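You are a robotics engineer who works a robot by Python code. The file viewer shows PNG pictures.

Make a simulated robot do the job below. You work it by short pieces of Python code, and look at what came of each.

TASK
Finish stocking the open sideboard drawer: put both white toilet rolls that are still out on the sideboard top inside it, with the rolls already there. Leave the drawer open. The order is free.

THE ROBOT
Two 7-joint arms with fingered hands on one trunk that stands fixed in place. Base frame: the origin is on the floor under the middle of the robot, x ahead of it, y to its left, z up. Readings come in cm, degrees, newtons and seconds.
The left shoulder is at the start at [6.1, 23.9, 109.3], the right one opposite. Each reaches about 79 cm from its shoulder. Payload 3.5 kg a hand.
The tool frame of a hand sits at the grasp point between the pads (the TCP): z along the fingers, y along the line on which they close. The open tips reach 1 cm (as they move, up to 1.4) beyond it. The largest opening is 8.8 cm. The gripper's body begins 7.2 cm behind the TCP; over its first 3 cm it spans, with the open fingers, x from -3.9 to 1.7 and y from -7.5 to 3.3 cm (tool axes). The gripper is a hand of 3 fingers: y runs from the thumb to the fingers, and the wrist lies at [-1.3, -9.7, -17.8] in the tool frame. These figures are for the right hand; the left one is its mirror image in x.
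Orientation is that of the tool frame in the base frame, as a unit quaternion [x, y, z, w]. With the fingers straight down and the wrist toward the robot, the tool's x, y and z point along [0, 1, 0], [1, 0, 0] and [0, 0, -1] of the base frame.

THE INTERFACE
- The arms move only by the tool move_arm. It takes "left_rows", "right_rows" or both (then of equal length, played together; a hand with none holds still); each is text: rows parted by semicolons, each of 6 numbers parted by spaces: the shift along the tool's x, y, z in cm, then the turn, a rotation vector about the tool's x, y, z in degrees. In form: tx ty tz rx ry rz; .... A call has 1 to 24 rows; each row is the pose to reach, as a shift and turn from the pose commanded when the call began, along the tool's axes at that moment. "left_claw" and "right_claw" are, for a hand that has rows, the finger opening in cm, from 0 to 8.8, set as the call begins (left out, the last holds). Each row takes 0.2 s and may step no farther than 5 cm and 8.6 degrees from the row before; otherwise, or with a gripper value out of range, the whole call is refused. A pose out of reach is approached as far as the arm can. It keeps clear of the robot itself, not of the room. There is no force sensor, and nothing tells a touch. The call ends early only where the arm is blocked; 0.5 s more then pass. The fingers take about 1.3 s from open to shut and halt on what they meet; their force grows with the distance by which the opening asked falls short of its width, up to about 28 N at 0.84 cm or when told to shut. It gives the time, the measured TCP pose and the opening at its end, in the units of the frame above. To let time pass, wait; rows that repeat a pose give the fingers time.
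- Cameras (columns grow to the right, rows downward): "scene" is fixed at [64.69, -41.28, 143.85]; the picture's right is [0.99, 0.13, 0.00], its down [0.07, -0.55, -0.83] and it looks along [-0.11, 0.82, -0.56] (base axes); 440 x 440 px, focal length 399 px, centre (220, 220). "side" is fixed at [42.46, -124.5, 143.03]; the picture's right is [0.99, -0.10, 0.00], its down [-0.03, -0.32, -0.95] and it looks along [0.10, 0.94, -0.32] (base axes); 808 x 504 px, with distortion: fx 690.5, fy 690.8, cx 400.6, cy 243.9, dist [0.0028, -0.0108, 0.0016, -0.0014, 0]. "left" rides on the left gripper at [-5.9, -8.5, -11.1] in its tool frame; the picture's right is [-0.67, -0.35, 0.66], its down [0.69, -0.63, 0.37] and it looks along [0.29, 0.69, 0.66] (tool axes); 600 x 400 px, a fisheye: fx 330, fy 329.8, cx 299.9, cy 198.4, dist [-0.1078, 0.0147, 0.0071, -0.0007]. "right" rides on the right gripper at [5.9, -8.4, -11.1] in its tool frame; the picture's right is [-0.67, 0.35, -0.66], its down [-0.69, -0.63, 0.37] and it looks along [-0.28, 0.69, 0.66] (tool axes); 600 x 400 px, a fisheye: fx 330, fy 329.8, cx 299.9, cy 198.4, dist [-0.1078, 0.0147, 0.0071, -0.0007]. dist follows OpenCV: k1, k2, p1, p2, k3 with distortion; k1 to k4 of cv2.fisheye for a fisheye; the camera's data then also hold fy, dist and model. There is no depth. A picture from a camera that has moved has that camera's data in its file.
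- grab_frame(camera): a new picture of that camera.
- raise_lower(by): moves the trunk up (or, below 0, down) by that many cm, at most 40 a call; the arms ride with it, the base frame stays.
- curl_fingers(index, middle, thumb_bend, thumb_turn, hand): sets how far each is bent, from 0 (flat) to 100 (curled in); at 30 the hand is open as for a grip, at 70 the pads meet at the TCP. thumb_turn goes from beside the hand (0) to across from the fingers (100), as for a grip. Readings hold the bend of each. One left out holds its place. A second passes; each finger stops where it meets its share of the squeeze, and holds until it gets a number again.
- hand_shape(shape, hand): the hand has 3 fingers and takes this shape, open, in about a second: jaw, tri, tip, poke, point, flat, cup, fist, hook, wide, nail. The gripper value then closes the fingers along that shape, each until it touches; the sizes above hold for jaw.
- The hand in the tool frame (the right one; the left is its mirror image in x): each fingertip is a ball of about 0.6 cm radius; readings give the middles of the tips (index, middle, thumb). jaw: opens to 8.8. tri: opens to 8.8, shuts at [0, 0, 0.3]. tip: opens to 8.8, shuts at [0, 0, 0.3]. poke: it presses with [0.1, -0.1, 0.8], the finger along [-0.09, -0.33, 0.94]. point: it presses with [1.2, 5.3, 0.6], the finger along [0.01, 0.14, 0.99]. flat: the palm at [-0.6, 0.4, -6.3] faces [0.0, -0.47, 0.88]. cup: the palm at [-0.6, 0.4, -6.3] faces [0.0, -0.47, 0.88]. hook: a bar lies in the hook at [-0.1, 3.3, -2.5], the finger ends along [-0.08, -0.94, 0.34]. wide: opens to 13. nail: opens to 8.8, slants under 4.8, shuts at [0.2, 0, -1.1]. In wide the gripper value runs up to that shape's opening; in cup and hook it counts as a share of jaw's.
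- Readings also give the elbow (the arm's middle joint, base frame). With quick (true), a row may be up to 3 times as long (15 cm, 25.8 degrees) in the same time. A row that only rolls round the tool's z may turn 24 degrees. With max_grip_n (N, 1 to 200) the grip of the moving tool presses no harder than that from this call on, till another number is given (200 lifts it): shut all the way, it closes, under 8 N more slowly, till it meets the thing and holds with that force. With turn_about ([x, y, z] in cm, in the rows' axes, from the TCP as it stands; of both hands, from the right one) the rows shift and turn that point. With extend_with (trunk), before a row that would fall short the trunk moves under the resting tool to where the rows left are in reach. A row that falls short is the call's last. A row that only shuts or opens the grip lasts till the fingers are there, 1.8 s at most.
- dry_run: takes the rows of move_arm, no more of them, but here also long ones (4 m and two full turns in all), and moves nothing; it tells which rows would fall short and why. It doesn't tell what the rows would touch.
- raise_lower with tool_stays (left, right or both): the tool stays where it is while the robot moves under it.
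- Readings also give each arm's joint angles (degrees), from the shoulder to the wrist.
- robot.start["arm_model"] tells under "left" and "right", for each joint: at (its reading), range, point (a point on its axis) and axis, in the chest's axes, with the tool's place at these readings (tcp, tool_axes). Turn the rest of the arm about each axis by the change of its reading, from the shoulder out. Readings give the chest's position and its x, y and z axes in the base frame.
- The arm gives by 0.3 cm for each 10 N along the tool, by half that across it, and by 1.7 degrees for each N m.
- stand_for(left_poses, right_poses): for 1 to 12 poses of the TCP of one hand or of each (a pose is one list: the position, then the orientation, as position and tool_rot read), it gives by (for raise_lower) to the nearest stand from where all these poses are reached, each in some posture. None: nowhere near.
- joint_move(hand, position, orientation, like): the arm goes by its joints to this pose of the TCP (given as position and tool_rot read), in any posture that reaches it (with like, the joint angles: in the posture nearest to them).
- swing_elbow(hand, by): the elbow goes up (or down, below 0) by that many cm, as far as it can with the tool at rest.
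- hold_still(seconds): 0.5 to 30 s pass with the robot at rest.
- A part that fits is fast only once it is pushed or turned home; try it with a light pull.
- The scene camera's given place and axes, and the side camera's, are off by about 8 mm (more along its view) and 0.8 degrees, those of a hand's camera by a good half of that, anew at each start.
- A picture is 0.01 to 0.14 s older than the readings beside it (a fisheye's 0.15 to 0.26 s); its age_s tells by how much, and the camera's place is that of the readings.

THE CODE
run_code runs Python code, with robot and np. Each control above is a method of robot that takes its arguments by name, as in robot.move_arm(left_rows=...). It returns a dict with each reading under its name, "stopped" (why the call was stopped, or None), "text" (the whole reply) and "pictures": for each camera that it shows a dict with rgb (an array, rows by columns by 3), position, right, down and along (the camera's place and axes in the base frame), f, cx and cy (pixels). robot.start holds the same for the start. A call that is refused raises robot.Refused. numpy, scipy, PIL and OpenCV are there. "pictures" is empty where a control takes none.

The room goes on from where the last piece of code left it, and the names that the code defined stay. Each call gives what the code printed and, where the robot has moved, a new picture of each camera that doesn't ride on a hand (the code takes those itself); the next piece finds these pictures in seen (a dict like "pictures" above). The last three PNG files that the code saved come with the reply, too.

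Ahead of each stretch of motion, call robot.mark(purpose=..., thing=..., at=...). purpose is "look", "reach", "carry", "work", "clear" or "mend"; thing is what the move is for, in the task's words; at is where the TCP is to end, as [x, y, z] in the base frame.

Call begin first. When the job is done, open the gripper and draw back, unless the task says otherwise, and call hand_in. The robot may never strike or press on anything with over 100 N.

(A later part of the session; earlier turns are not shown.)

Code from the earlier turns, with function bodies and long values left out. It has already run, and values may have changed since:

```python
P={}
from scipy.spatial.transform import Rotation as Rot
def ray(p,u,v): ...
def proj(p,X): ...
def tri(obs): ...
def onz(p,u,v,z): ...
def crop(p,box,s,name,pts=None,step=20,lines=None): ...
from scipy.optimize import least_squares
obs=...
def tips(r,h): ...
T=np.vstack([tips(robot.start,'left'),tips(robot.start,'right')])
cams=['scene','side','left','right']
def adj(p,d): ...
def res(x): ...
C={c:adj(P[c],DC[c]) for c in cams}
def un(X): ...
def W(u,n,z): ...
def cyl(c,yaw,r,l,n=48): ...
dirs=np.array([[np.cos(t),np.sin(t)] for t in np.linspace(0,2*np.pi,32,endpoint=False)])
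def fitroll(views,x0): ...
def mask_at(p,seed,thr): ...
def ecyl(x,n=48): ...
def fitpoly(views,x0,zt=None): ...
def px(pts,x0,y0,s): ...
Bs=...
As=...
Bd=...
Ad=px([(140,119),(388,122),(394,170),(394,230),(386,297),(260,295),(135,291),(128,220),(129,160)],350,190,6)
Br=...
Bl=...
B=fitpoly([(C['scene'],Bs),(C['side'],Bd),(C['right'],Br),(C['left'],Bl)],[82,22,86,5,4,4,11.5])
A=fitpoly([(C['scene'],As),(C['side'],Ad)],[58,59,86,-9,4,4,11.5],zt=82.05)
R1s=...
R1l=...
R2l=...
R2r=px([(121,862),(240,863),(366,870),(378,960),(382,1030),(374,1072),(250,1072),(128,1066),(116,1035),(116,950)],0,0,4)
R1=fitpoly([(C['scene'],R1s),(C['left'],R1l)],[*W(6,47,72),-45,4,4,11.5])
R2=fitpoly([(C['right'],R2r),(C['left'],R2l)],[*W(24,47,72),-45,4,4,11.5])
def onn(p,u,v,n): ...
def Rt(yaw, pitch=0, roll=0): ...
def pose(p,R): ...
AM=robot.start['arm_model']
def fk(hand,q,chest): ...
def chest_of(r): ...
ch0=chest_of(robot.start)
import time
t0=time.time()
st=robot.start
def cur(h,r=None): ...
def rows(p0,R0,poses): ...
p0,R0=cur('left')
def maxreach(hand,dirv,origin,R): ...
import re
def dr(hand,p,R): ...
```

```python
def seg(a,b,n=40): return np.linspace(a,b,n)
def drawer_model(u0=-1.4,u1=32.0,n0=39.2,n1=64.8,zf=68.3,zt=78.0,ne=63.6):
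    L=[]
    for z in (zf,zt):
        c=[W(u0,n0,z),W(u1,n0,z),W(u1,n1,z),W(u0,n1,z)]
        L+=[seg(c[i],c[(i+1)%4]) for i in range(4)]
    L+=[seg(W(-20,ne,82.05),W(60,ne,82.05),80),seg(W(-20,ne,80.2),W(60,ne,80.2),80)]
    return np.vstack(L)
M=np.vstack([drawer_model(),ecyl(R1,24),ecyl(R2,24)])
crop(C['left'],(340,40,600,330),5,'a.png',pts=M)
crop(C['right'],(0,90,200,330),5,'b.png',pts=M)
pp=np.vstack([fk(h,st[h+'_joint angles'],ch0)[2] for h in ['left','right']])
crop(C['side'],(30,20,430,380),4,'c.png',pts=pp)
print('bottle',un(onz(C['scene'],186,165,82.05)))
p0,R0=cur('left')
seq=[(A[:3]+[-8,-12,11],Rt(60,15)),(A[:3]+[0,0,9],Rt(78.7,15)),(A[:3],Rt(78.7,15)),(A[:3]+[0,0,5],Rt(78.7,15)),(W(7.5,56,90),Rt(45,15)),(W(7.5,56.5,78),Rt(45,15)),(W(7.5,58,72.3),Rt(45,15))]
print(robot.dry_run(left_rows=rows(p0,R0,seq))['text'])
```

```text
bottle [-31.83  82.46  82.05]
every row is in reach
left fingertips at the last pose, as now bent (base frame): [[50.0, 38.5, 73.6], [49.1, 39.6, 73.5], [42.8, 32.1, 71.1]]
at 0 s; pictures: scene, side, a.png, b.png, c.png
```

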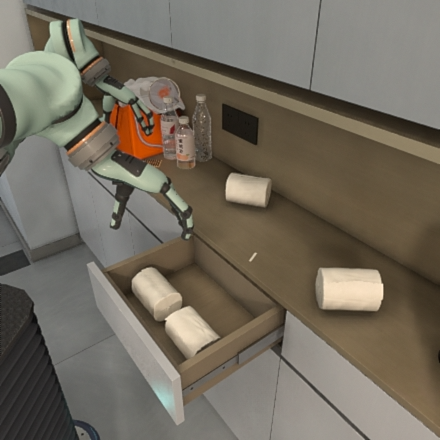

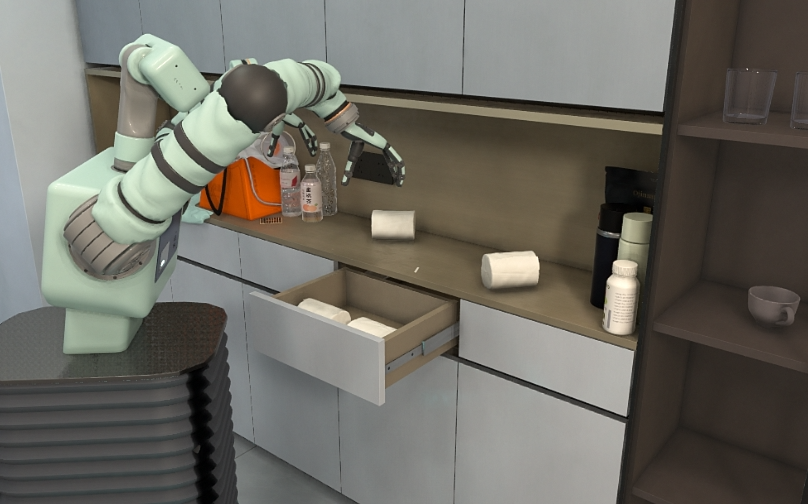

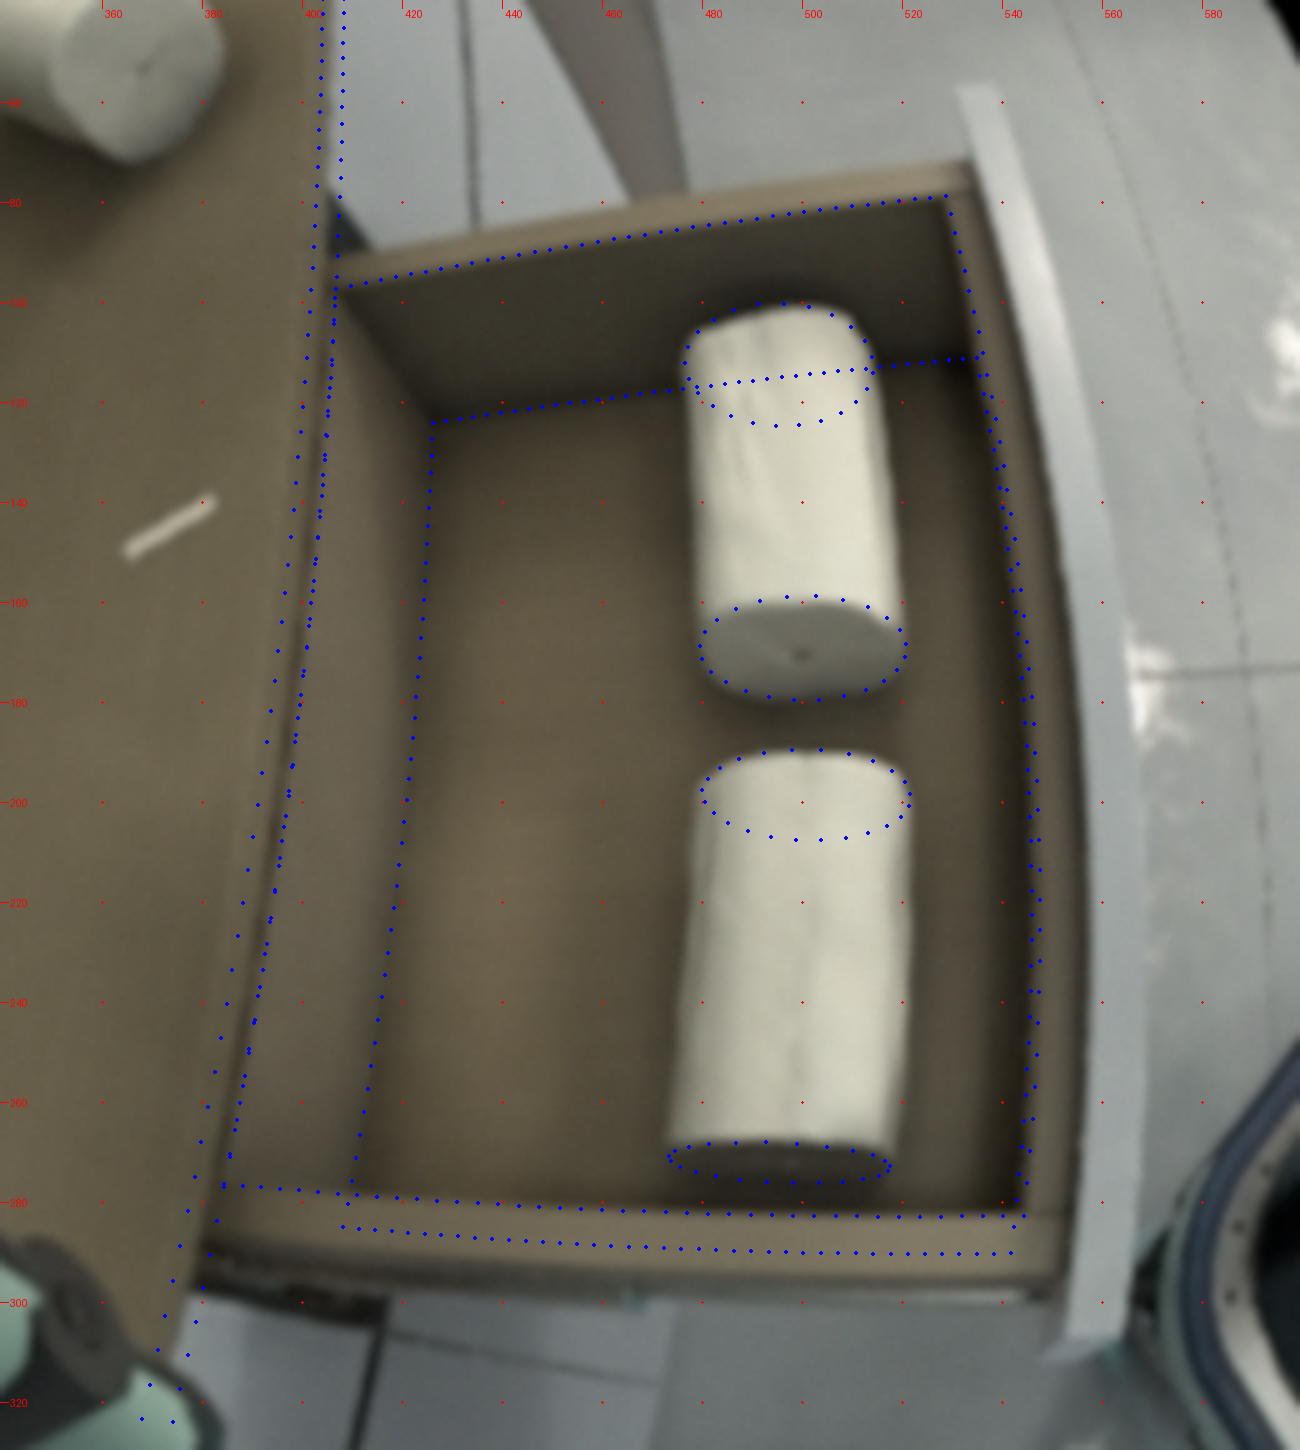

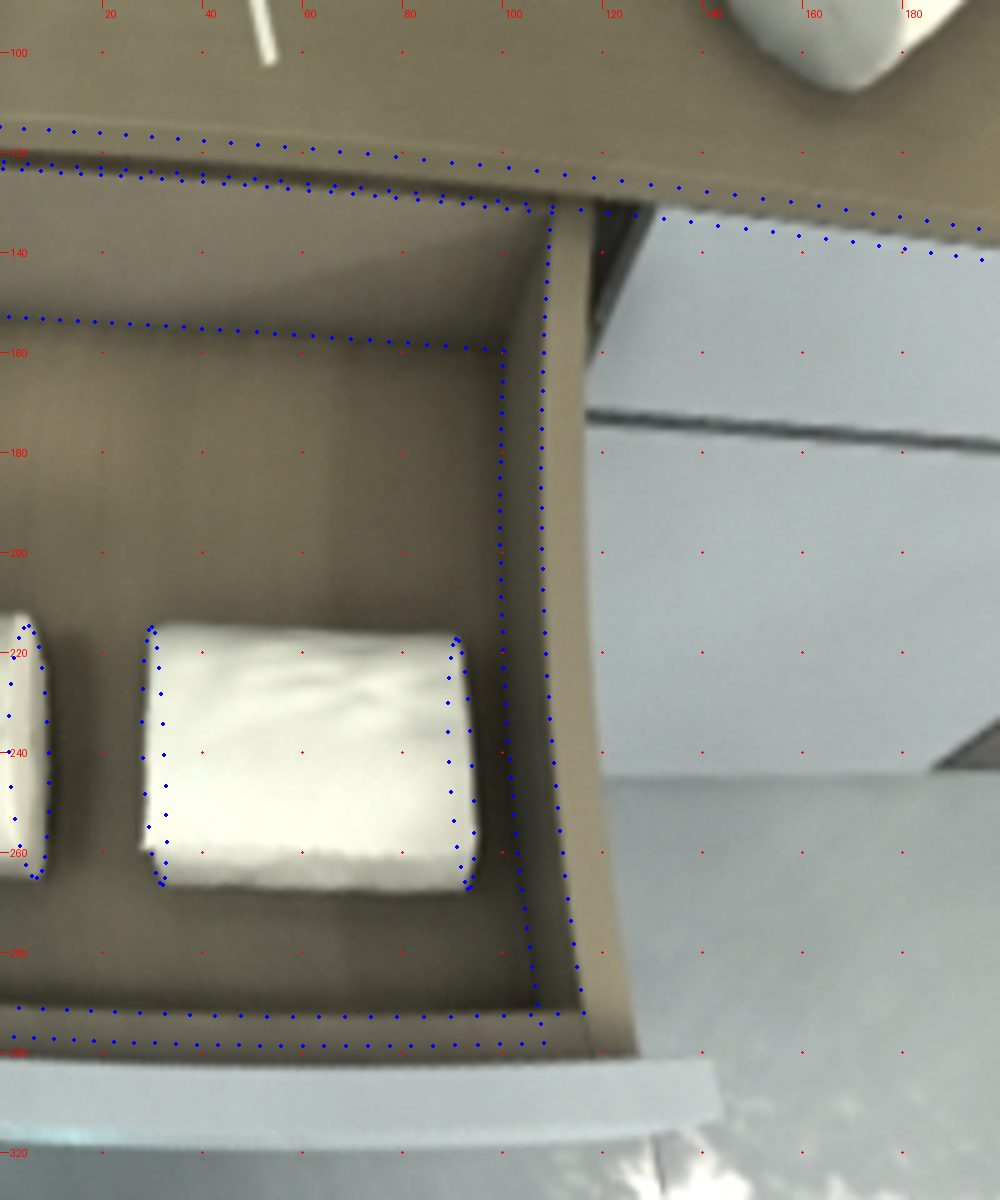

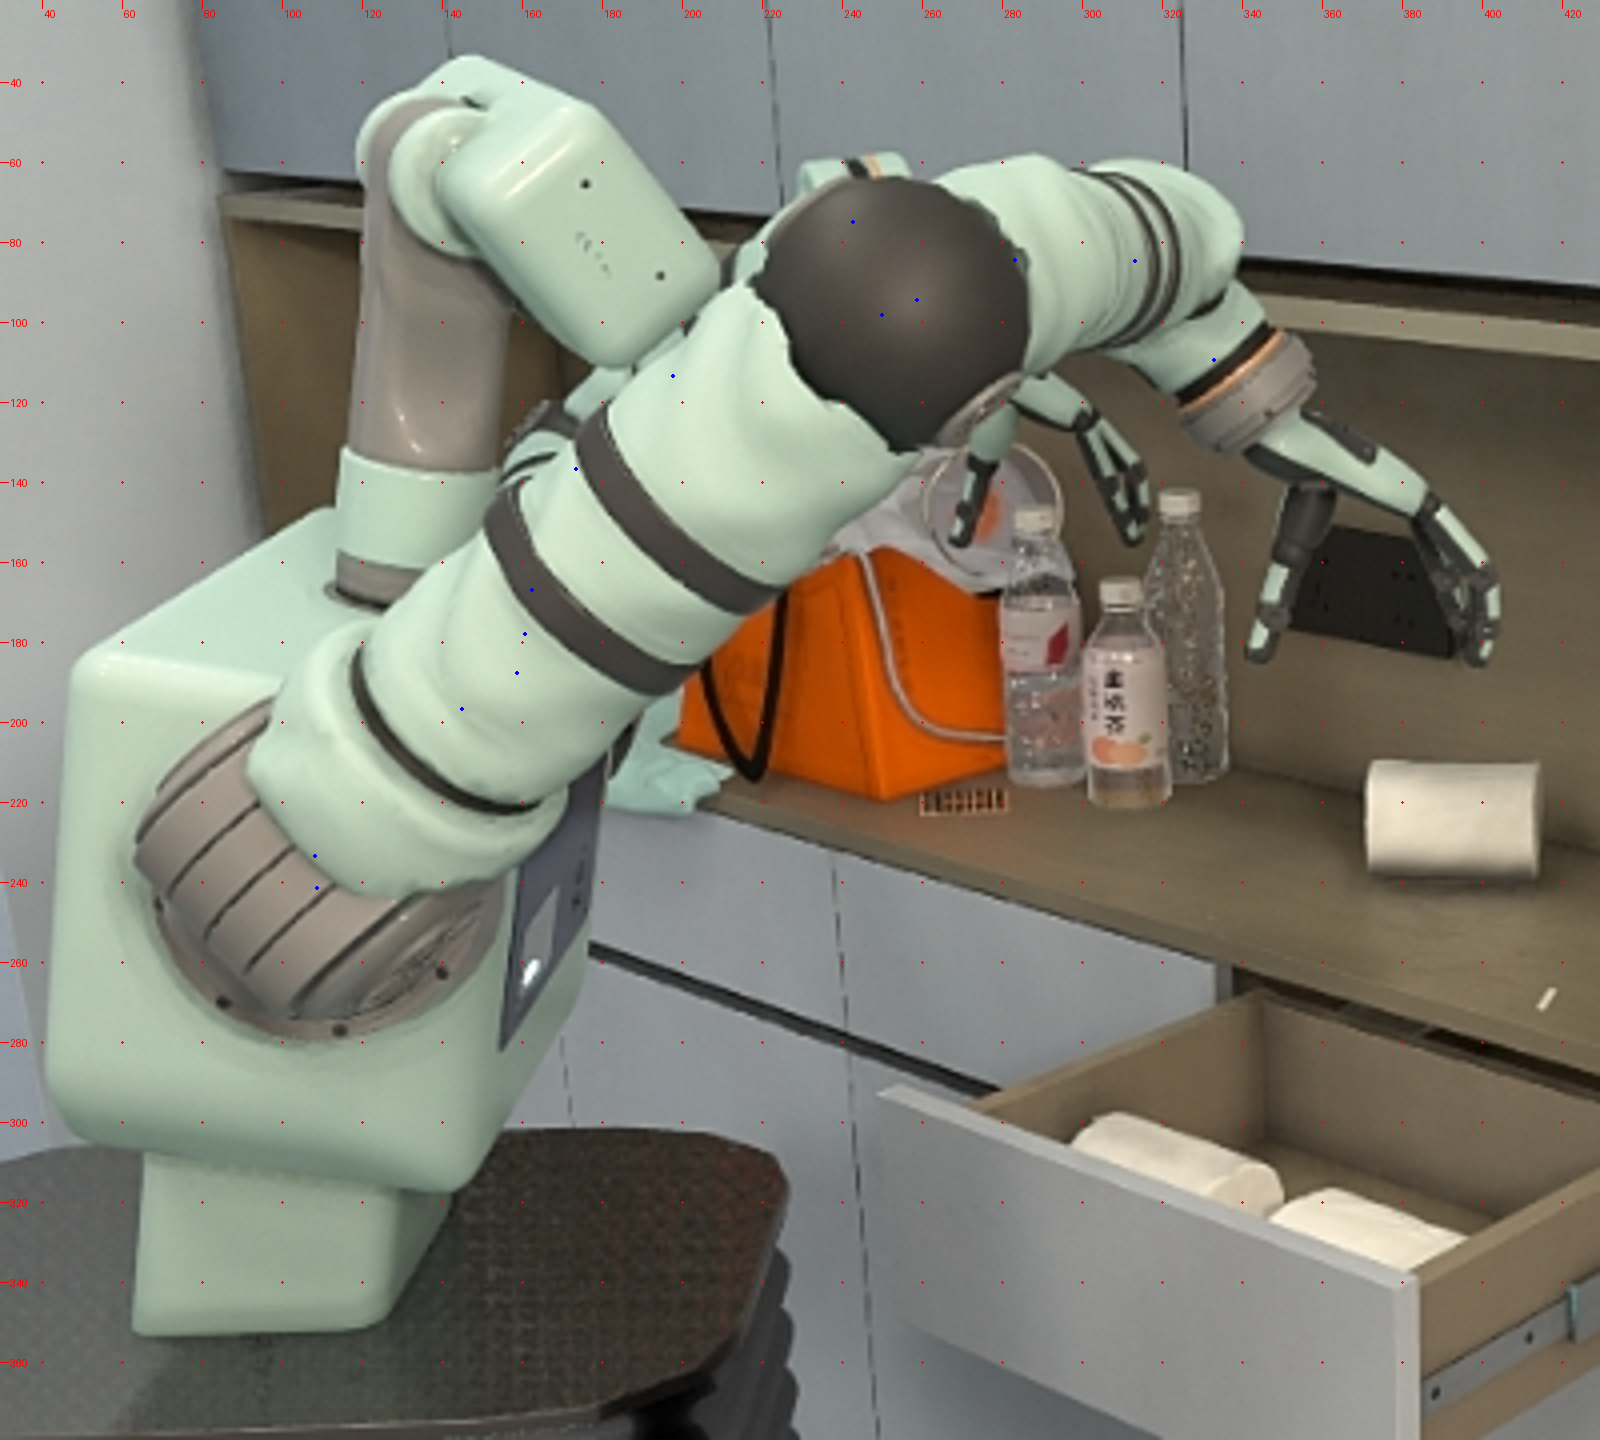

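```python
from scipy.interpolate import PchipInterpolator
cmd={'left':cur('left'),'right':cur('right')}
def path(start,wps,vmax=3.5,wmax=6.5,nmin=3,ease=(True,True)):
    p0,R0=start
    ps=np.array([p0]+[np.array(w[0],float) for w in wps]); Rs=[R0]+[w[1] for w in wps]
    rv=np.array([np.degrees((R0.inv()*R).as_rotvec()) for R in Rs])
    d=np.maximum(np.linalg.norm(np.diff(ps,axis=0),axis=1)/vmax,np.array([np.degrees((Rs[i].inv()*Rs[i+1]).magnitude()) for i in range(len(wps))])/wmax)
    s=np.r_[0,np.cumsum(np.maximum(d,1e-3))]
    f=PchipInterpolator(s,np.c_[ps,rv])
    for n in range(max(nmin,int(np.ceil(s[-1]))+1),25):
        w=np.ones(n)
        if n>=4:
            if ease[0]: w[0]=.45; w[1]=.85
            if ease[1]: w[-1]=.35; w[-2]=.75
        t=np.cumsum(w)/w.sum()*s[-1]; v=f(t)
        out=[(x[:3],R0*Rot.from_rotvec(np.radians(x[3:]))) for x in v]
        al=[start]+out
        st_=max(np.linalg.norm(al[i+1][0]-al[i][0]) for i in range(n)); rt=max(np.degrees((al[i][1].inv()*al[i+1][1]).magnitude()) for i in range(n))
        if st_<=min(4.9,vmax*1.25) and rt<=min(8.4,wmax*1.25): return out
    raise ValueError('too long')
def show(r,h='left'):
    p,R=cur(h,r)
    print('t',r['time'],'stopped',r['stopped'],'pos',p,'un',un(p),'grip',r[h+'_gripper_width'],'q',r[h+'_joint angles'],'elbow',r[h+'_elbow'],un(r[h+'_elbow']),'chest',r['chest position'],r['trunk travel left (down, up)'])
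    print('  err',(p-cmd[h][0]).round(2),np.degrees((cmd[h][1].inv()*R).as_rotvec()).round(1),'tips',r[h+'_fingertips'],r[h+'_bend'])
def go(poses,h='left',claw=None,**kw):
    global st
    a={h+'_rows':rows(*cmd[h],poses)}
    if claw is not None: a[h+'_claw']=claw
    r=robot.move_arm(**a,**kw); st=r; cmd[h]=poses[-1]; show(r,h)
    if r['stopped']: print(r['text'])
    return r
WR=np.array([1.27,-9.69,-17.78])
def shelf_clear(poses):
    o=[]
    for p,R in poses:
        w=un(p+R.apply(WR)); o.append(round(float(np.hypot(max(63.7-w[1],0),max(121.8-w[2],0))),1))
    return o
def handcam(h='left'):
    p=robot.grab_frame(camera=h)['pictures'][h]
    # carry the mount correction found at the start over to this pose
    def fr(q): return np.stack([q['right'],q['down'],q['along']],1)
    F0,F1,F=fr(P[h]),fr(C[h]),fr(p)
    q=dict(p); G=F@F0.T@F1
    q['position']=p['position']+F@F0.T@(C[h]['position']-P[h]['position'])
    q['right'],q['down'],q['along']=G[:,0],G[:,1],G[:,2]
    return q
RA=Rt(78.7,15)
hovA=A[:3]+np.array([-0.3,-1.2,8.5])
pl=path(cmd['left'],[([45,46.5,100.5],Rt(42,10)),(hovA,RA)])
print(len(pl),shelf_clear(pl))
t=robot.dry_run(left_rows=rows(*cmd['left'],pl))['text'];print(t)
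if t.startswith('every'):
    robot.mark(purpose='reach',thing='far toilet roll on the sideboard top',at=[float(v) for v in A[:3]])
    robot.hand_shape(shape='wide',hand='left')
    go(pl,claw=11.0)
    H1=handcam()
    crop(H1,(0,0,600,400),2,'a.png',pts=np.vstack([ecyl(A),tips(st,'left')]),step=50)
```

```text
14 [18.3, 18.0, 17.5, 16.6, 15.5, 14.4, 13.2, 12.0, 10.9, 10.2, 10.4, 11.4, 12.2, 12.5]
every row is in reach
left fingertips at the last pose, as now bent (base frame): [[59.9, 63.0, 96.0], [58.5, 63.4, 95.9], [57.5, 53.7, 93.5]]
t 5.0 stopped None pos [58.52 58.46 95.  ] un [4.000e-02 8.272e+01 9.500e+01] grip 10.89 q [-62.5, 145.9, 45.5, 64.3, 97.7, -78.9, 126.1] elbow [26.92, 42.58, 119.67] [-11.07  49.14 119.67] chest [3.59, 0.19, 109.46] [-17.5, 28.0]
  err [-0.04 -0.21  0.37] [-0.3 -0.2  0. ] tips [[-0.4, 6.16, -0.39], [0.81, 6.04, -0.35], [0.0, -6.17, -0.45]] [22.0, 23.0, 0.0, 100.0]
at 5 s; pictures: scene, side, a.png
```

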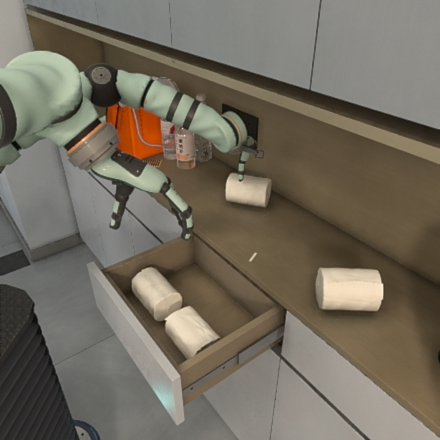

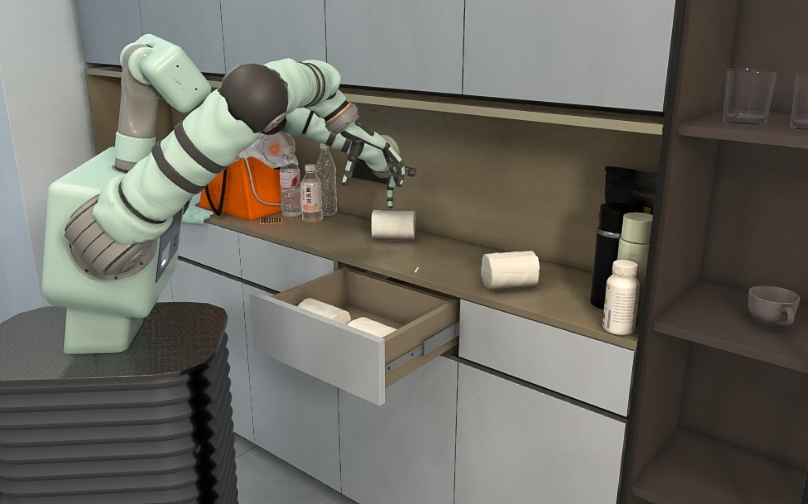

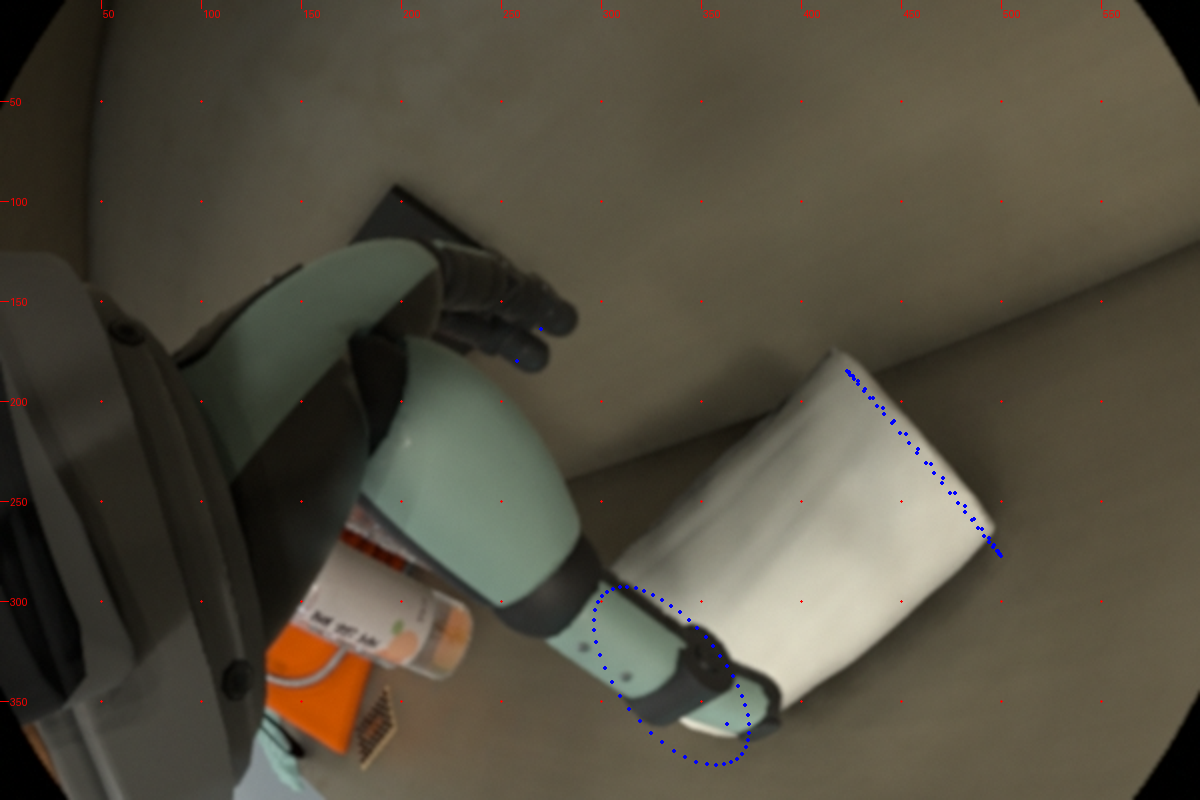

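```python
st1=st
H1raw=robot.grab_frame(camera='left')['pictures']['left']
S1=seen['scene'];D1=seen['side']
def brighten(p,g=0.6):
    q=dict(p); q['rgb']=(255*(p['rgb']/255.)**g).astype(np.uint8); return q
crop(brighten(H1raw),(220,120,520,390),5,'a.png',pts=tips(st,'left'))
crop(brighten(P['left']),(240,140,420,370),5,'b.png',pts=tips(robot.start,'left'))
def withc(p,c):
    q=dict(C[c]);q['rgb']=p['rgb'];return q
crop(withc(S1,'scene'),(200,100,300,220),10,'c.png',pts=tips(st,'left'))
```

```text
at 5 s; pictures: a.png, b.png, c.png
```

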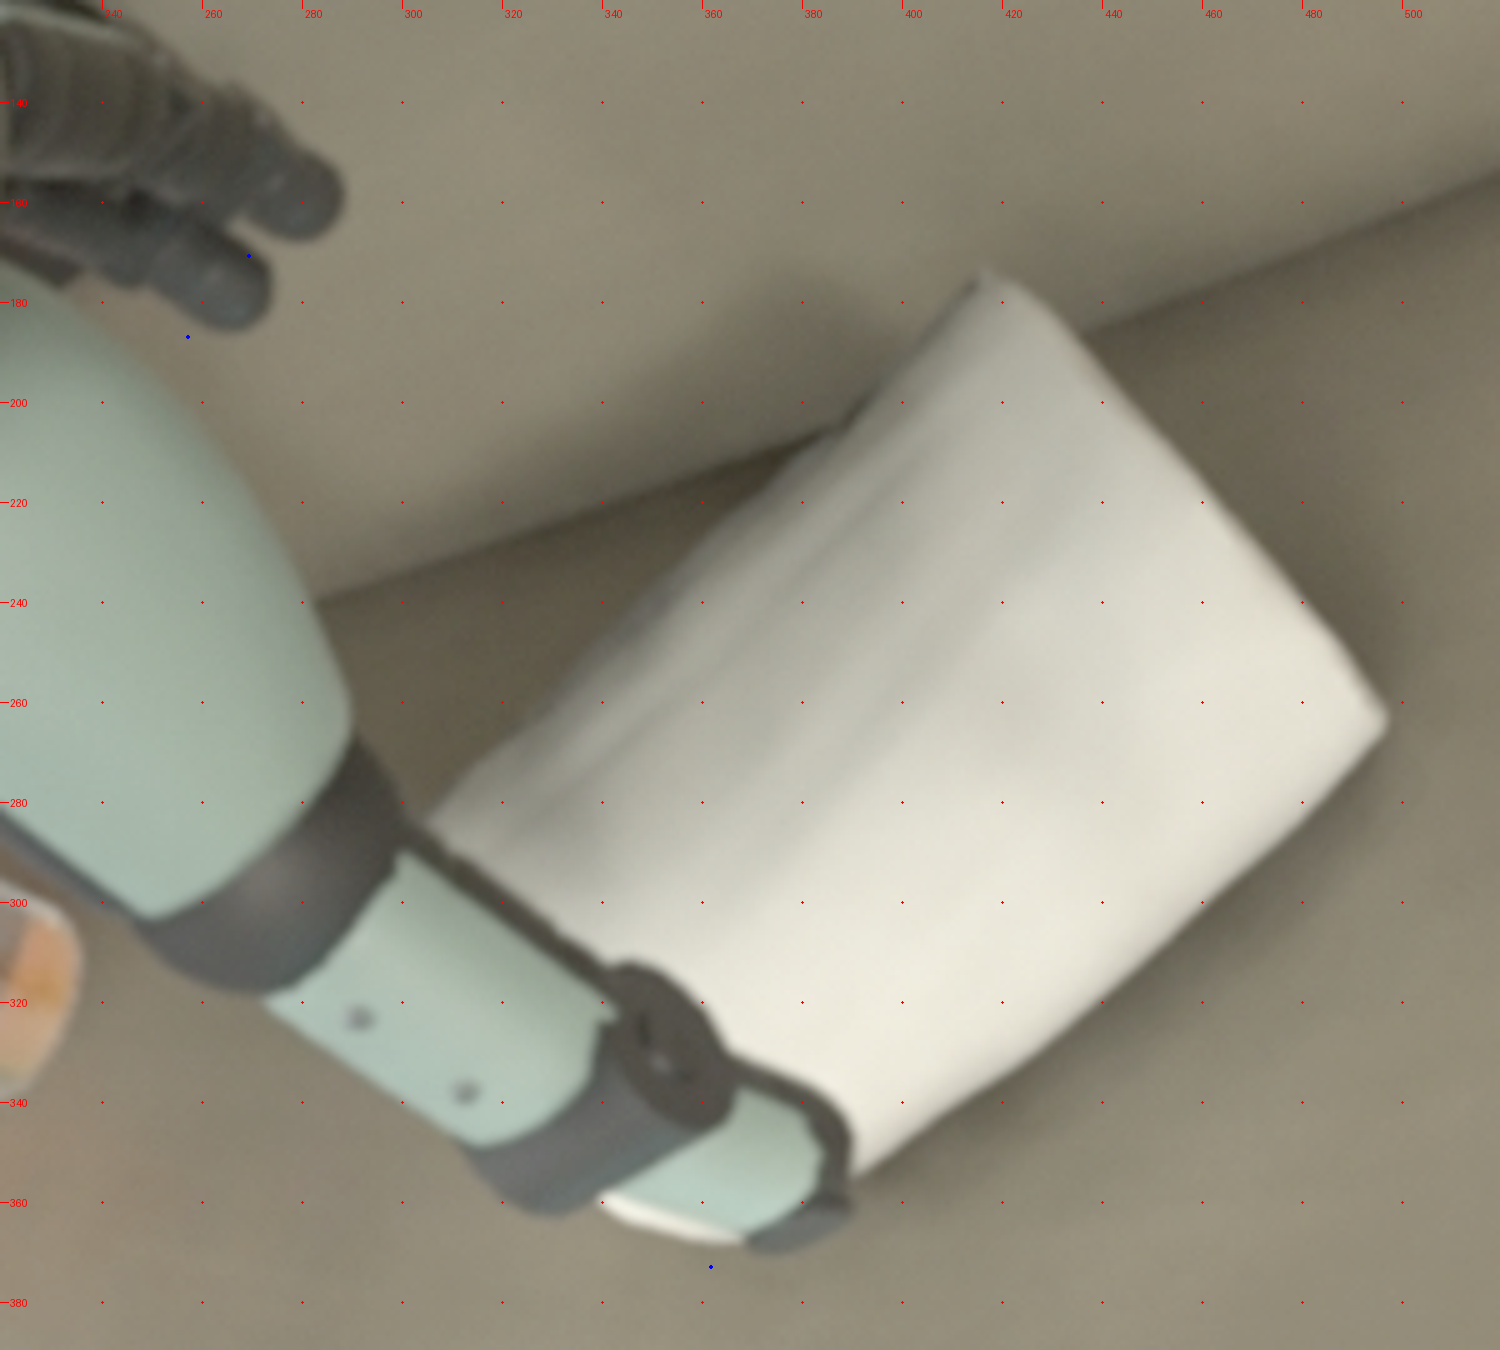

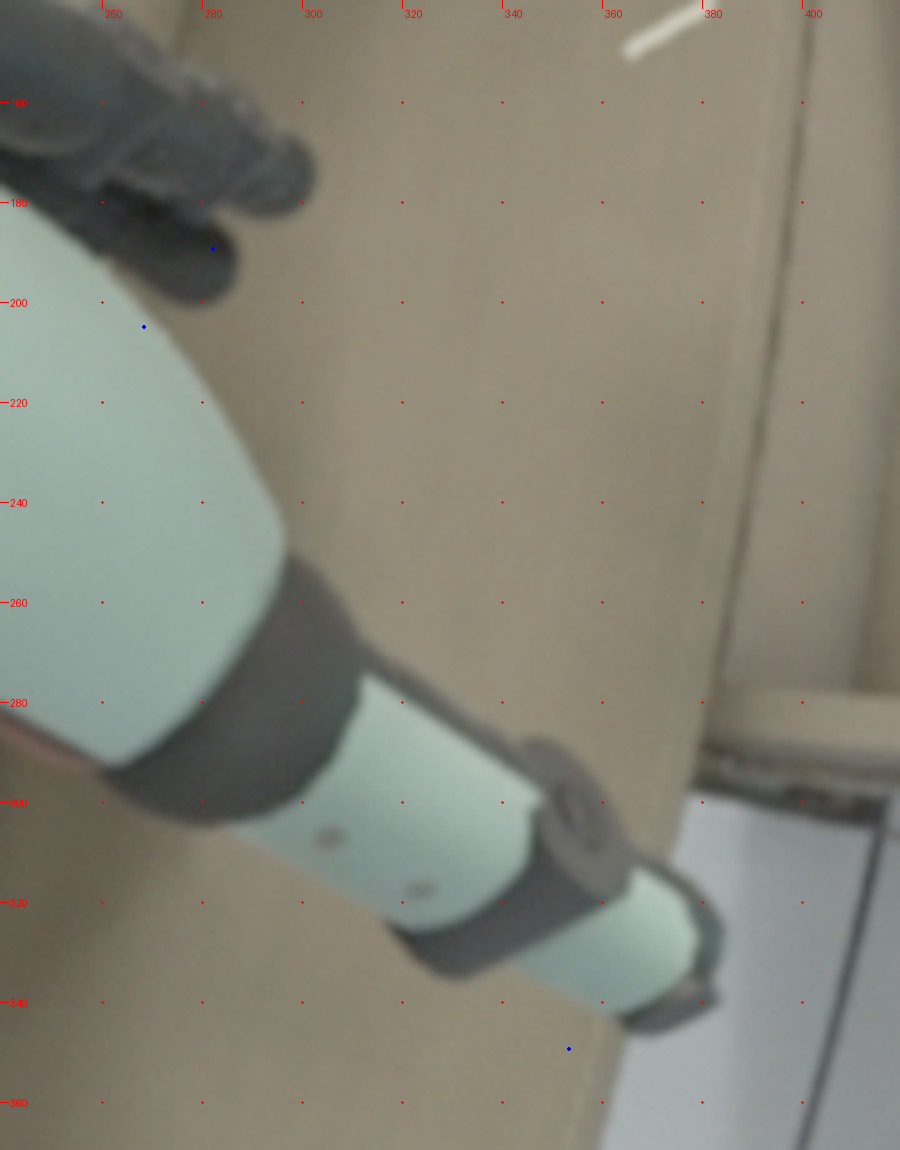

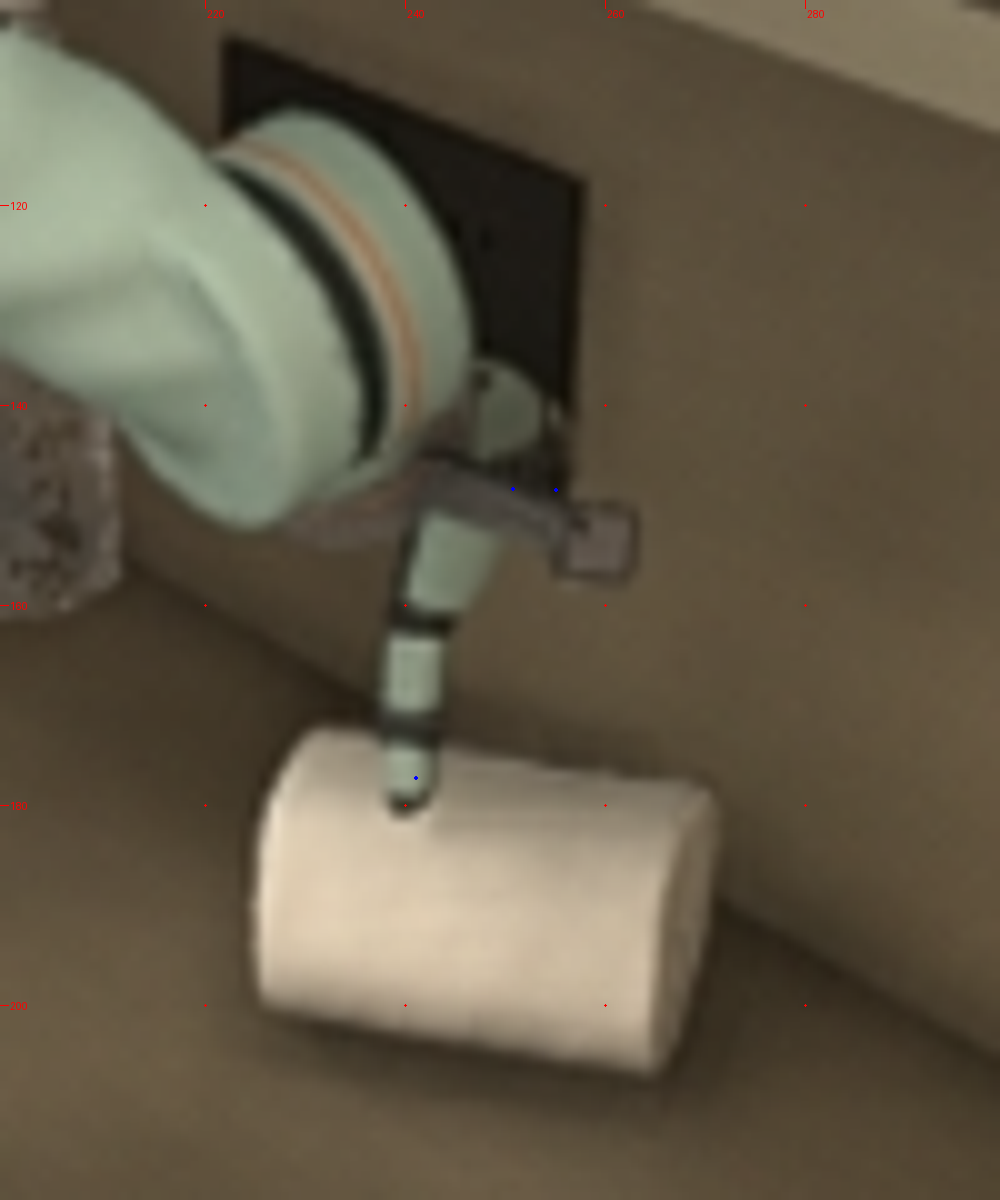

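```python
def adjc(p,d):
    F=np.stack([p['right'],p['down'],p['along']],1); G=F@Rot.from_rotvec(np.radians(d[3:])).as_matrix()
    q=dict(p); q['position']=p['position']+F@d[:3]; q['right'],q['down'],q['along']=G[:,0],G[:,1],G[:,2]; return q
V={c:(c,P[c]) for c in cams}; V['H1']=('left',H1raw)
T1=tips(st1,'left')
fixed=[('scene',T[5],(114.5,224.0),1),('scene',T[4],(185.3,234.8),1),('scene',T[0],(146.8,131.8),1),
       ('side',T[5],(344.2,182),1),('side',T[4],(398.3,183),1),('side',T[0],(312.8,153.3),1),('side',T[2],(269.8,153.5),1),
       ('scene',T1[2],(240.3,178.3),.7),
       ('left',T[0],(293.9,174.3),2.5),('left',T[1],(278.5,192.1),2.5),('left',T[2],(370.5,331.5),5),
       ('H1',T1[0],(279.5,158.9),2.5),('H1',T1[1],(265.1,176.9),2.5),('H1',T1[2],(374.5,353.5),5),
       ('right',T[3],(308.8,194),2.5),('right',T[4],(325.3,211.5),2.5)]
obs['sock']={'scene':(257.5,117.3),'H1':(198,92),'left':(185.3,280)}
names=list(obs)
sig={'scene':[.6,.6,1]+[.5]*3,'side':[.6,.6,1]+[.5]*3,'left':[.4]*3+[.4]*3,'right':[.4]*3+[.4]*3}
hv=[k for k in V if V[k][0] in('left','right')]
Ah=px([(985,270),(1040,300),(1200,480),(1330,635),(1388,718),(1300,822),(1050,1045),(855,1178),(740,1243),(660,1232),(598,1202),(430,820),(600,650),(790,455),(920,335)],220,120,5)
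adir=np.array([not(d@np.array([-.6,.8])>0.5) for d in dirs])
def views(x):
    out={}
    for k,(c,p) in V.items():
        i=cams.index(c); q=adjc(p,x[6*i:6*i+6])
        if k in hv: j=24+6*hv.index(k); q=adjc(q,x[j:j+6])
        out[k]=q
    return out
def res2(x):
    nh=6*len(hv); r=[x[6*i:6*i+6]/sig[c] for i,c in enumerate(cams)]
    r.append(x[24:24+nh]/np.tile([.1]*3+[.15]*3,len(hv)))
    Vw=views(x); a=x[24+nh:31+nh]; X=x[31+nh:].reshape(-1,3)
    for n,Xi in zip(names,X):
        for c,uv in obs[n].items(): r.append((proj(Vw[c],Xi)[0]-uv)/0.6)
    for c,Xi,uv,s in fixed: r.append((proj(Vw[c],Xi)[0]-uv)/s)
    for c,poly,s,m in [('scene',As,1.2,slice(None)),('side',Ad,1.2,slice(None)),('H1',Ah,5,adir)]:
        r.append((((proj(Vw[c],ecyl(a))@dirs.T).max(0)-(poly@dirs.T).max(0))/s)[m])
    r.append([(a[2]-a[5]-X[0,2])/.2,(X[0,2]-X[1,2])/.1])
    return np.concatenate(r)
x0=np.r_[np.zeros(24+6*len(hv)),A,np.array([tri([(V[c][1],*uv) for c,uv in obs[n].items()])[0] for n in names]).ravel()]
sol=least_squares(res2,x0,loss='soft_l1'); nh=6*len(hv)
print(sol.x[:24+nh].reshape(-1,6).round(2),sol.cost)
A2=sol.x[24+nh:31+nh];print(A2.round(2),A.round(2))
Vw=views(sol.x)
for n,X in zip(names,sol.x[31+nh:].reshape(-1,3)): print(n,un(X))
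for c,Xi,uv,s in fixed: print(c,(proj(Vw[c],Xi)[0]-uv).round(1),end=' ')
crop(brighten(Vw['H1']),(220,120,520,390),4,'a.png',pts=np.vstack([ecyl(A2),T1]))
```

```text
[[ 0.23  0.09  0.61  0.15 -0.34 -0.34]
 [-0.52  0.31  0.21 -0.08  0.11  0.05]
 [-0.52  0.71 -0.13  0.03  0.02  0.49]
 [ 0.28 -0.25  0.02  0.25 -0.09  0.42]
 [-0.07  0.01 -0.05  0.1  -0.09  0.1 ]
 [ 0.01 -0.01  0.    0.03 -0.01  0.04]
 [ 0.04  0.01  0.04 -0.09  0.09 -0.04]] 97.37714239777702
[ 59.    60.91  86.04 -11.     4.25   4.09  11.55] [ 58.86  59.87  86.13 -11.27   4.14   4.09  11.53]
tapef [18.54 70.57 82.09]
tapen [20.   67.23 82.12]
pol [-5.24 36.21 79.84]
pil [-5.26 37.99 79.78]
por [35.07 36.27 79.82]
pir [35.11 37.85 79.87]
pbr [35.06 36.33 65.06]
fbl [-2.25 65.73 67.44]
s1 [33.55 41.04 71.35]
s2 [33.55 49.06 71.39]
tfr [31.77 39.52 77.74]
tfl [-1.84 39.77 77.71]
nd [35.33 64.75 79.83]
fbr [31.57 65.05 68.86]
Bend [38.46 69.9  86.27]
sock [-12.06  96.72 102.59]
scene [ 0.  -0.8] scene [-0.1  0.1] scene [0.9 0.7] side [-0.2 -0.1] side [-0.2  0.3] side [-0.2  0.5] side [0.4 0.5] scene [0.1 0.3] left [-1.   3.2] left [0.5 1.3] left [-0.4 -0.2] H1 [-2.7 -0.8] H1 [-0.5 -2.4] H1 [1.7 0.6] right [1.8 0.3] right [0.2 0.1]
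at 5 s; pictures: a.png
```

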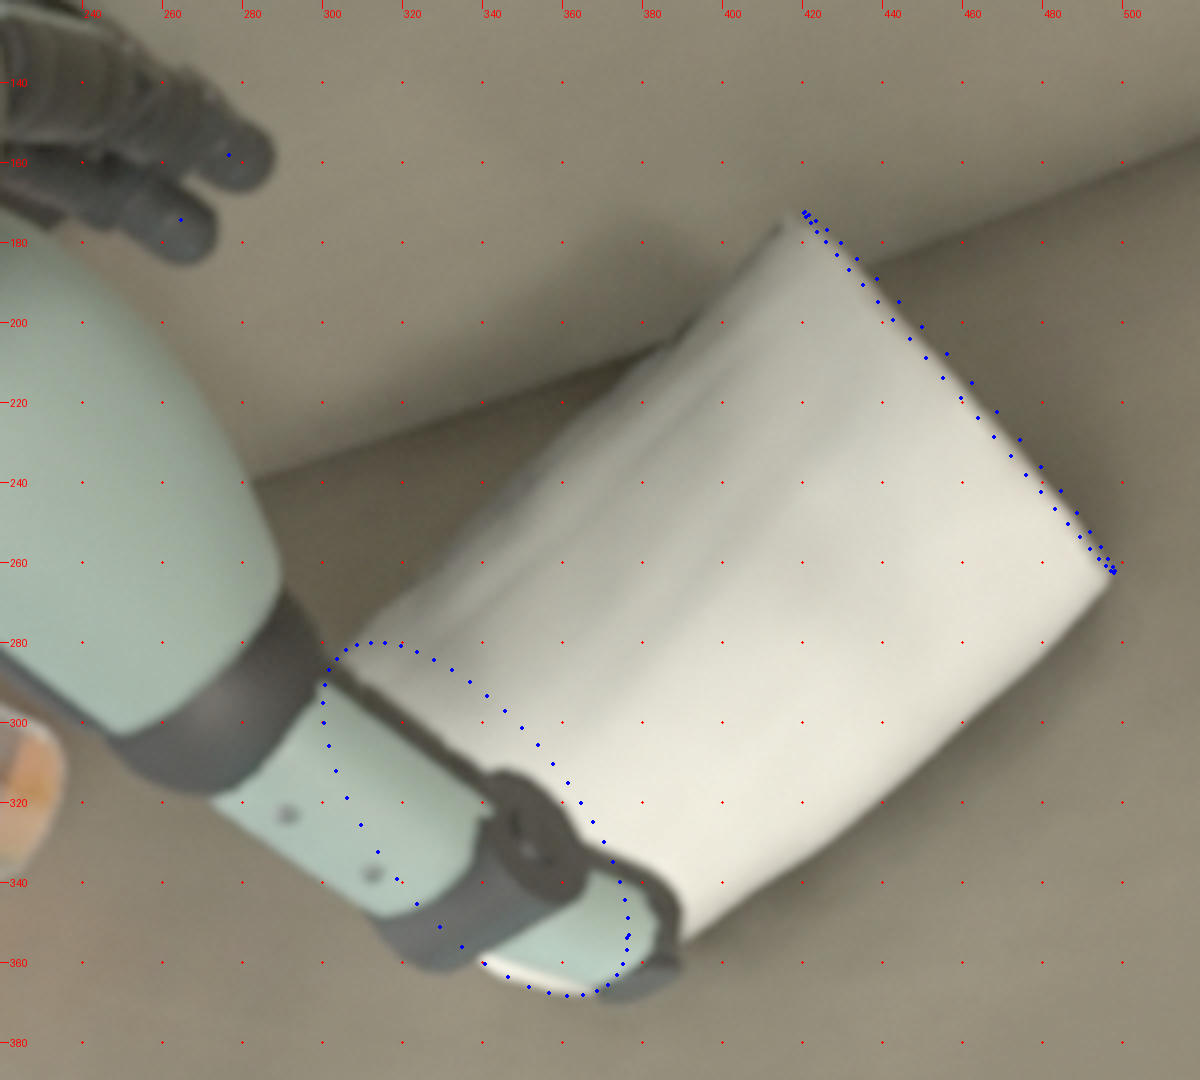

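```python
obs['sock']={'scene':(257.5,117.3),'H1':(198,92)}
obs['sockb']={'scene':(256,143.7),'left':(185.3,280)}
obs['fbl']['left']=None; obs['fbl'].pop('left')
names=list(obs)
x0=np.r_[sol.x[:31+nh],np.array([tri([(Vw[c],*uv) for c,uv in obs[n].items()])[0] for n in names]).ravel()]
sol=least_squares(res2,x0,loss='soft_l1')
print(sol.x[:24+nh].reshape(-1,6).round(2),sol.cost)
A2=sol.x[24+nh:31+nh];print(A2.round(2))
Vw=views(sol.x)
for n,X in zip(names,sol.x[31+nh:].reshape(-1,3)): print(n,un(X),[ (proj(Vw[c],X)[0]-uv).round(1).tolist() for c,uv in obs[n].items()])
C={c:Vw[c] for c in cams}; DL=sol.x[12:18].copy()
def handcam(h='left'): return adjc(robot.grab_frame(camera=h)['pictures'][h],DL)
B=fitpoly([(C['scene'],Bs),(C['side'],Bd),(C['right'],Br),(C['left'],Bl)],[82,22,86,5,4,4,11.5])
R1=fitpoly([(C['scene'],R1s),(C['left'],R1l)],[*W(6,47,72),-45,4,4,11.5])
R2=fitpoly([(C['right'],R2r),(C['left'],R2l)],[*W(24,47,72),-45,4,4,11.5])
```

```text
[[ 0.31 -0.06  0.48 -0.   -0.39 -0.29]
 [-0.46  0.11 -0.08 -0.18  0.09  0.09]
 [-0.54  0.72 -0.23  0.04  0.04  0.35]
 [ 0.28 -0.24  0.01  0.25 -0.06  0.29]
 [-0.05  0.04  0.01 -0.   -0.01  0.05]
 [ 0.01 -0.01  0.    0.03 -0.01  0.03]
 [ 0.03 -0.02 -0.02  0.01  0.02 -0.01]] 16.895766472332756
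[ 59.02  61.05  85.85 -10.87   4.37   4.08  11.6 ]
tapef [18.53 70.58 81.93] [[-0.2, -0.5], [0.5, -0.0], [0.4, 0.2], [0.2, -0.1]]
tapen [20.   67.23 81.97] [[-0.0, -0.0], [0.2, -0.0], [0.2, 0.3], [0.2, -0.0]]
pol [-5.22 36.08 79.8 ] [[-0.5, -0.0], [-0.0, 0.1], [-0.3, -0.1]]
pil [-5.25 37.86 79.73] [[-0.0, -0.0], [-0.1, 0.0], [-0.1, -0.1]]
por [35.14 36.2  79.79] [[-0.1, 0.2], [-0.3, 0.0], [0.3, -0.1], [0.0, -0.6]]
pir [35.17 37.78 79.83] [[0.0, 0.4], [-0.0, -0.2], [-0.1, -0.2], [-0.4, -0.0]]
pbr [35.14 36.21 64.99] [[0.2, 0.1], [-0.3, -0.1]]
fbl [-2.2  65.63 67.32] [[0.0, 0.0], [-0.0, -0.0]]
s1 [33.61 40.95 71.28] [[-0.1, -0.0], [0.1, 0.0]]
s2 [33.62 48.98 71.3 ] [[-0.1, -0.0], [0.1, 0.0]]
tfr [31.83 39.46 77.71] [[1.3, -0.6], [0.1, 0.3], [0.3, 0.7]]
tfl [-1.83 39.64 77.64] [[-0.1, 0.0], [-0.0, -0.0]]
nd [35.37 64.74 79.71] [[0.2, -0.0], [0.1, -0.3], [-0.2, 0.3]]
fbr [31.63 65.04 68.69] [[0.3, 0.1], [0.1, -0.2]]
Bend [38.49 69.94 86.14] [[-0.6, 0.3], [0.2, 0.4], [-0.5, -0.5], [-0.2, -0.2]]
sock [ -9.8   94.72 102.92] [[0.1, 0.0], [-0.0, 0.0]]
sockb [-9.89 94.7  94.43] [[-0.1, 0.5], [-0.3, -0.0]]
[82.65 22.55 85.9   4.41  4.1   4.12 11.41] [42.5  74.39 85.9 ] rms 0.57
[ 38.67  29.56  71.81 -45.7    3.89   3.98  12.  ] [ 6.44 48.24 71.81] rms 0.63
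[ 50.64  17.47  72.07 -44.74   4.     3.92  11.77] [23.45 48.16 72.07] rms 0.58
at 5 s; pictures: none, as the robot has not moved
```

```python
RA=Rt(79.1,15)
gA=np.array([59.0,61.0,85.9])+0.4*RA.apply([0,0,1])
pl=path(cmd['left'],[(gA+[0,-0.2,4.5],RA),(gA,RA)],vmax=2.2)
t=robot.dry_run(left_rows=rows(*cmd['left'],pl))['text'];print(len(pl),t)
if t.startswith('every'):
    robot.mark(purpose='reach',thing='far toilet roll on the sideboard top',at=[float(v) for v in gA])
    r=go(pl)
    Ha=handcam()
    crop(brighten(Ha),(0,0,600,400),2,'a.png',pts=np.vstack([ecyl(A2),tips(st,'left')]),step=50)
    if not r['stopped'] and np.linalg.norm(cur('left')[0]-gA)<0.7:
        go([cmd['left']],claw=0.0,max_grip_n=15)
        Hb=handcam()
        crop(brighten(Hb),(0,0,600,400),2,'b.png',pts=np.vstack([ecyl(A2),tips(st,'left')]),step=50)
```

```text
6 left hand would fall short: row 2, 3, 4, 5, 6 (row 2: joint 1, 2 at its end (1 is at the shoulder); short by 1.6 cm and 0.0 degrees; another posture of the arm reaches the last pose; with extend_with the robot looks for a place from which the rows are in reach)
left fingertips at the last pose, as now bent (base frame): [[60.5, 66.4, 87.8], [59.1, 66.7, 87.7], [57.8, 54.9, 84.7]]
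at 5 s; pictures: scene, side
```

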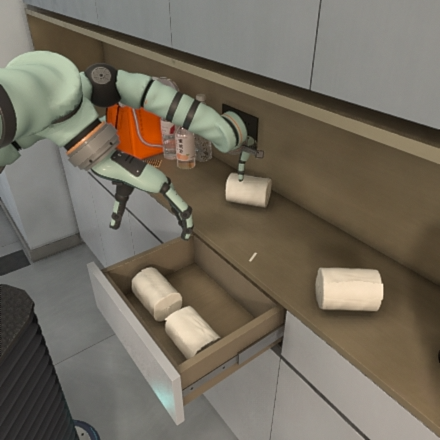

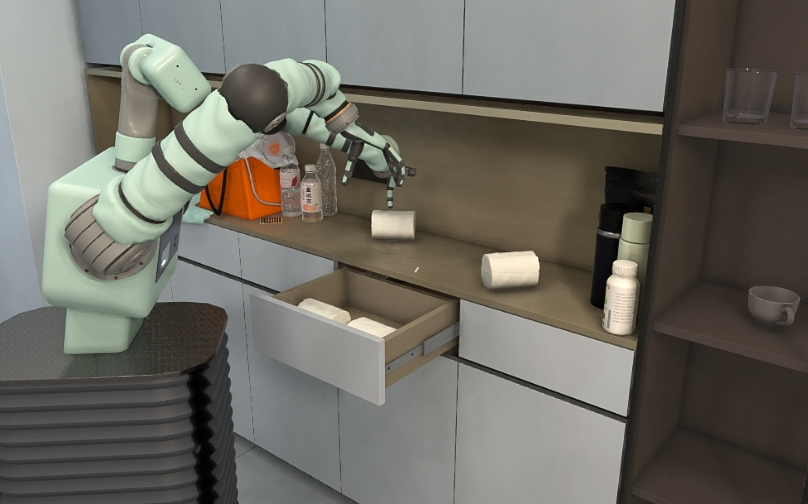

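```python
lim=np.array(AM['left']['range'])
q=np.array(st['left_joint angles'],float); ch=chest_of(st)
p,R,pts=fk('left',q,ch); print(p.round(2),cur('left')[0],pts.round(1))
for j4 in [2,10,20,30]:
    qq=q.copy();qq[3]=j4;pp=fk('left',qq,ch)[2];print(j4,np.linalg.norm(pp[5]-pp[1]).round(1))
def ik(p,R,q0,ch,hand='left',w=0.002):
    def f(q):
        a,b,_=fk(hand,q,ch)
        return np.r_[a-p,np.degrees(Rot.from_matrix(R.as_matrix().T@b).as_rotvec())*.3,(q-q0)*w]
    s=least_squares(f,np.clip(q0,lim[:,0]+1.01,lim[:,1]-1.01),bounds=(lim[:,0]+1,lim[:,1]-1))
    return s.x,np.linalg.norm(s.fun[:6])
for q0 in [q,np.array([110,34,-130,60,98,-79,126.]),np.array([80,34,-40,60,0,-60,126.]),np.array([80,34,-40,60,0,60,0.])]:
    s,e=ik(gA,RA,q0,ch); print(s.round(0),round(e,2),fk('left',s,ch)[2][3].round(1))
def reach_by(w,R):
    t=dr('left',np.array(w)-R.apply(WR),R)
    m=re.search(r'trunk moved by (-?[\d.]+)',t)
    if t.startswith('every'): return 0
    if m: return float(m.group(1))
    return 'o' if 'another posture' in t else None
t0=time.time()
for z in [70,85,100]:
    print(z,[(x,reach_by([x,24,z],Rt(20,20))) for x in range(60,82,2)])
print(time.time()-t0)
```

```text
[58.16 58.31 95.26] [58.52 58.46 95.  ] [[  7.2  17.3 108.8]
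 [  5.7  23.7 110.1]
 [ 11.5  29.7 113.6]
 [ 27.2  42.7 119.8]
 [ 36.4  44.8 117.8]
 [ 54.1  44.8 109.9]
 [ 55.   49.1 106.5]]
2 58.8
10 59.0
20 58.8
30 58.2
[-65. 146.  31.  70.  87. -54. 133.] 3.93 [ 27.1  43.4 118.6]
[ 106.   67. -139.   65.   90.  -65.  133.] 0.0 [ 31.7  43.2 116.3]
[  48.   55.  -14.   64.   39. -105.  110.] 0.0 [26.6 45.3 97.3]
[  48.   39.   14.   64.  128.  102. -152.] 0.0 [28.4 40.1 92.7]
70 [(60, -10.0), (62, -10.0), (64, -15.0), (66, -15.0), (68, -15.0), (70, -15.0), (72, -15.0), (74, None), (76, None), (78, None), (80, None)]
85 [(60, 'o'), (62, 'o'), (64, -10.0), (66, -10.0), (68, -10.0), (70, -15.0), (72, -15.0), (74, -15.0), (76, -15.0), (78, None), (80, None)]
100 [(60, 'o'), (62, 'o'), (64, 'o'), (66, 'o'), (68, -10.0), (70, -15.0), (72, -10.0), (74, -15.0), (76, -15.0), (78, None), (80, None)]
9.616955757141113
at 5 s; pictures: scene, side
```

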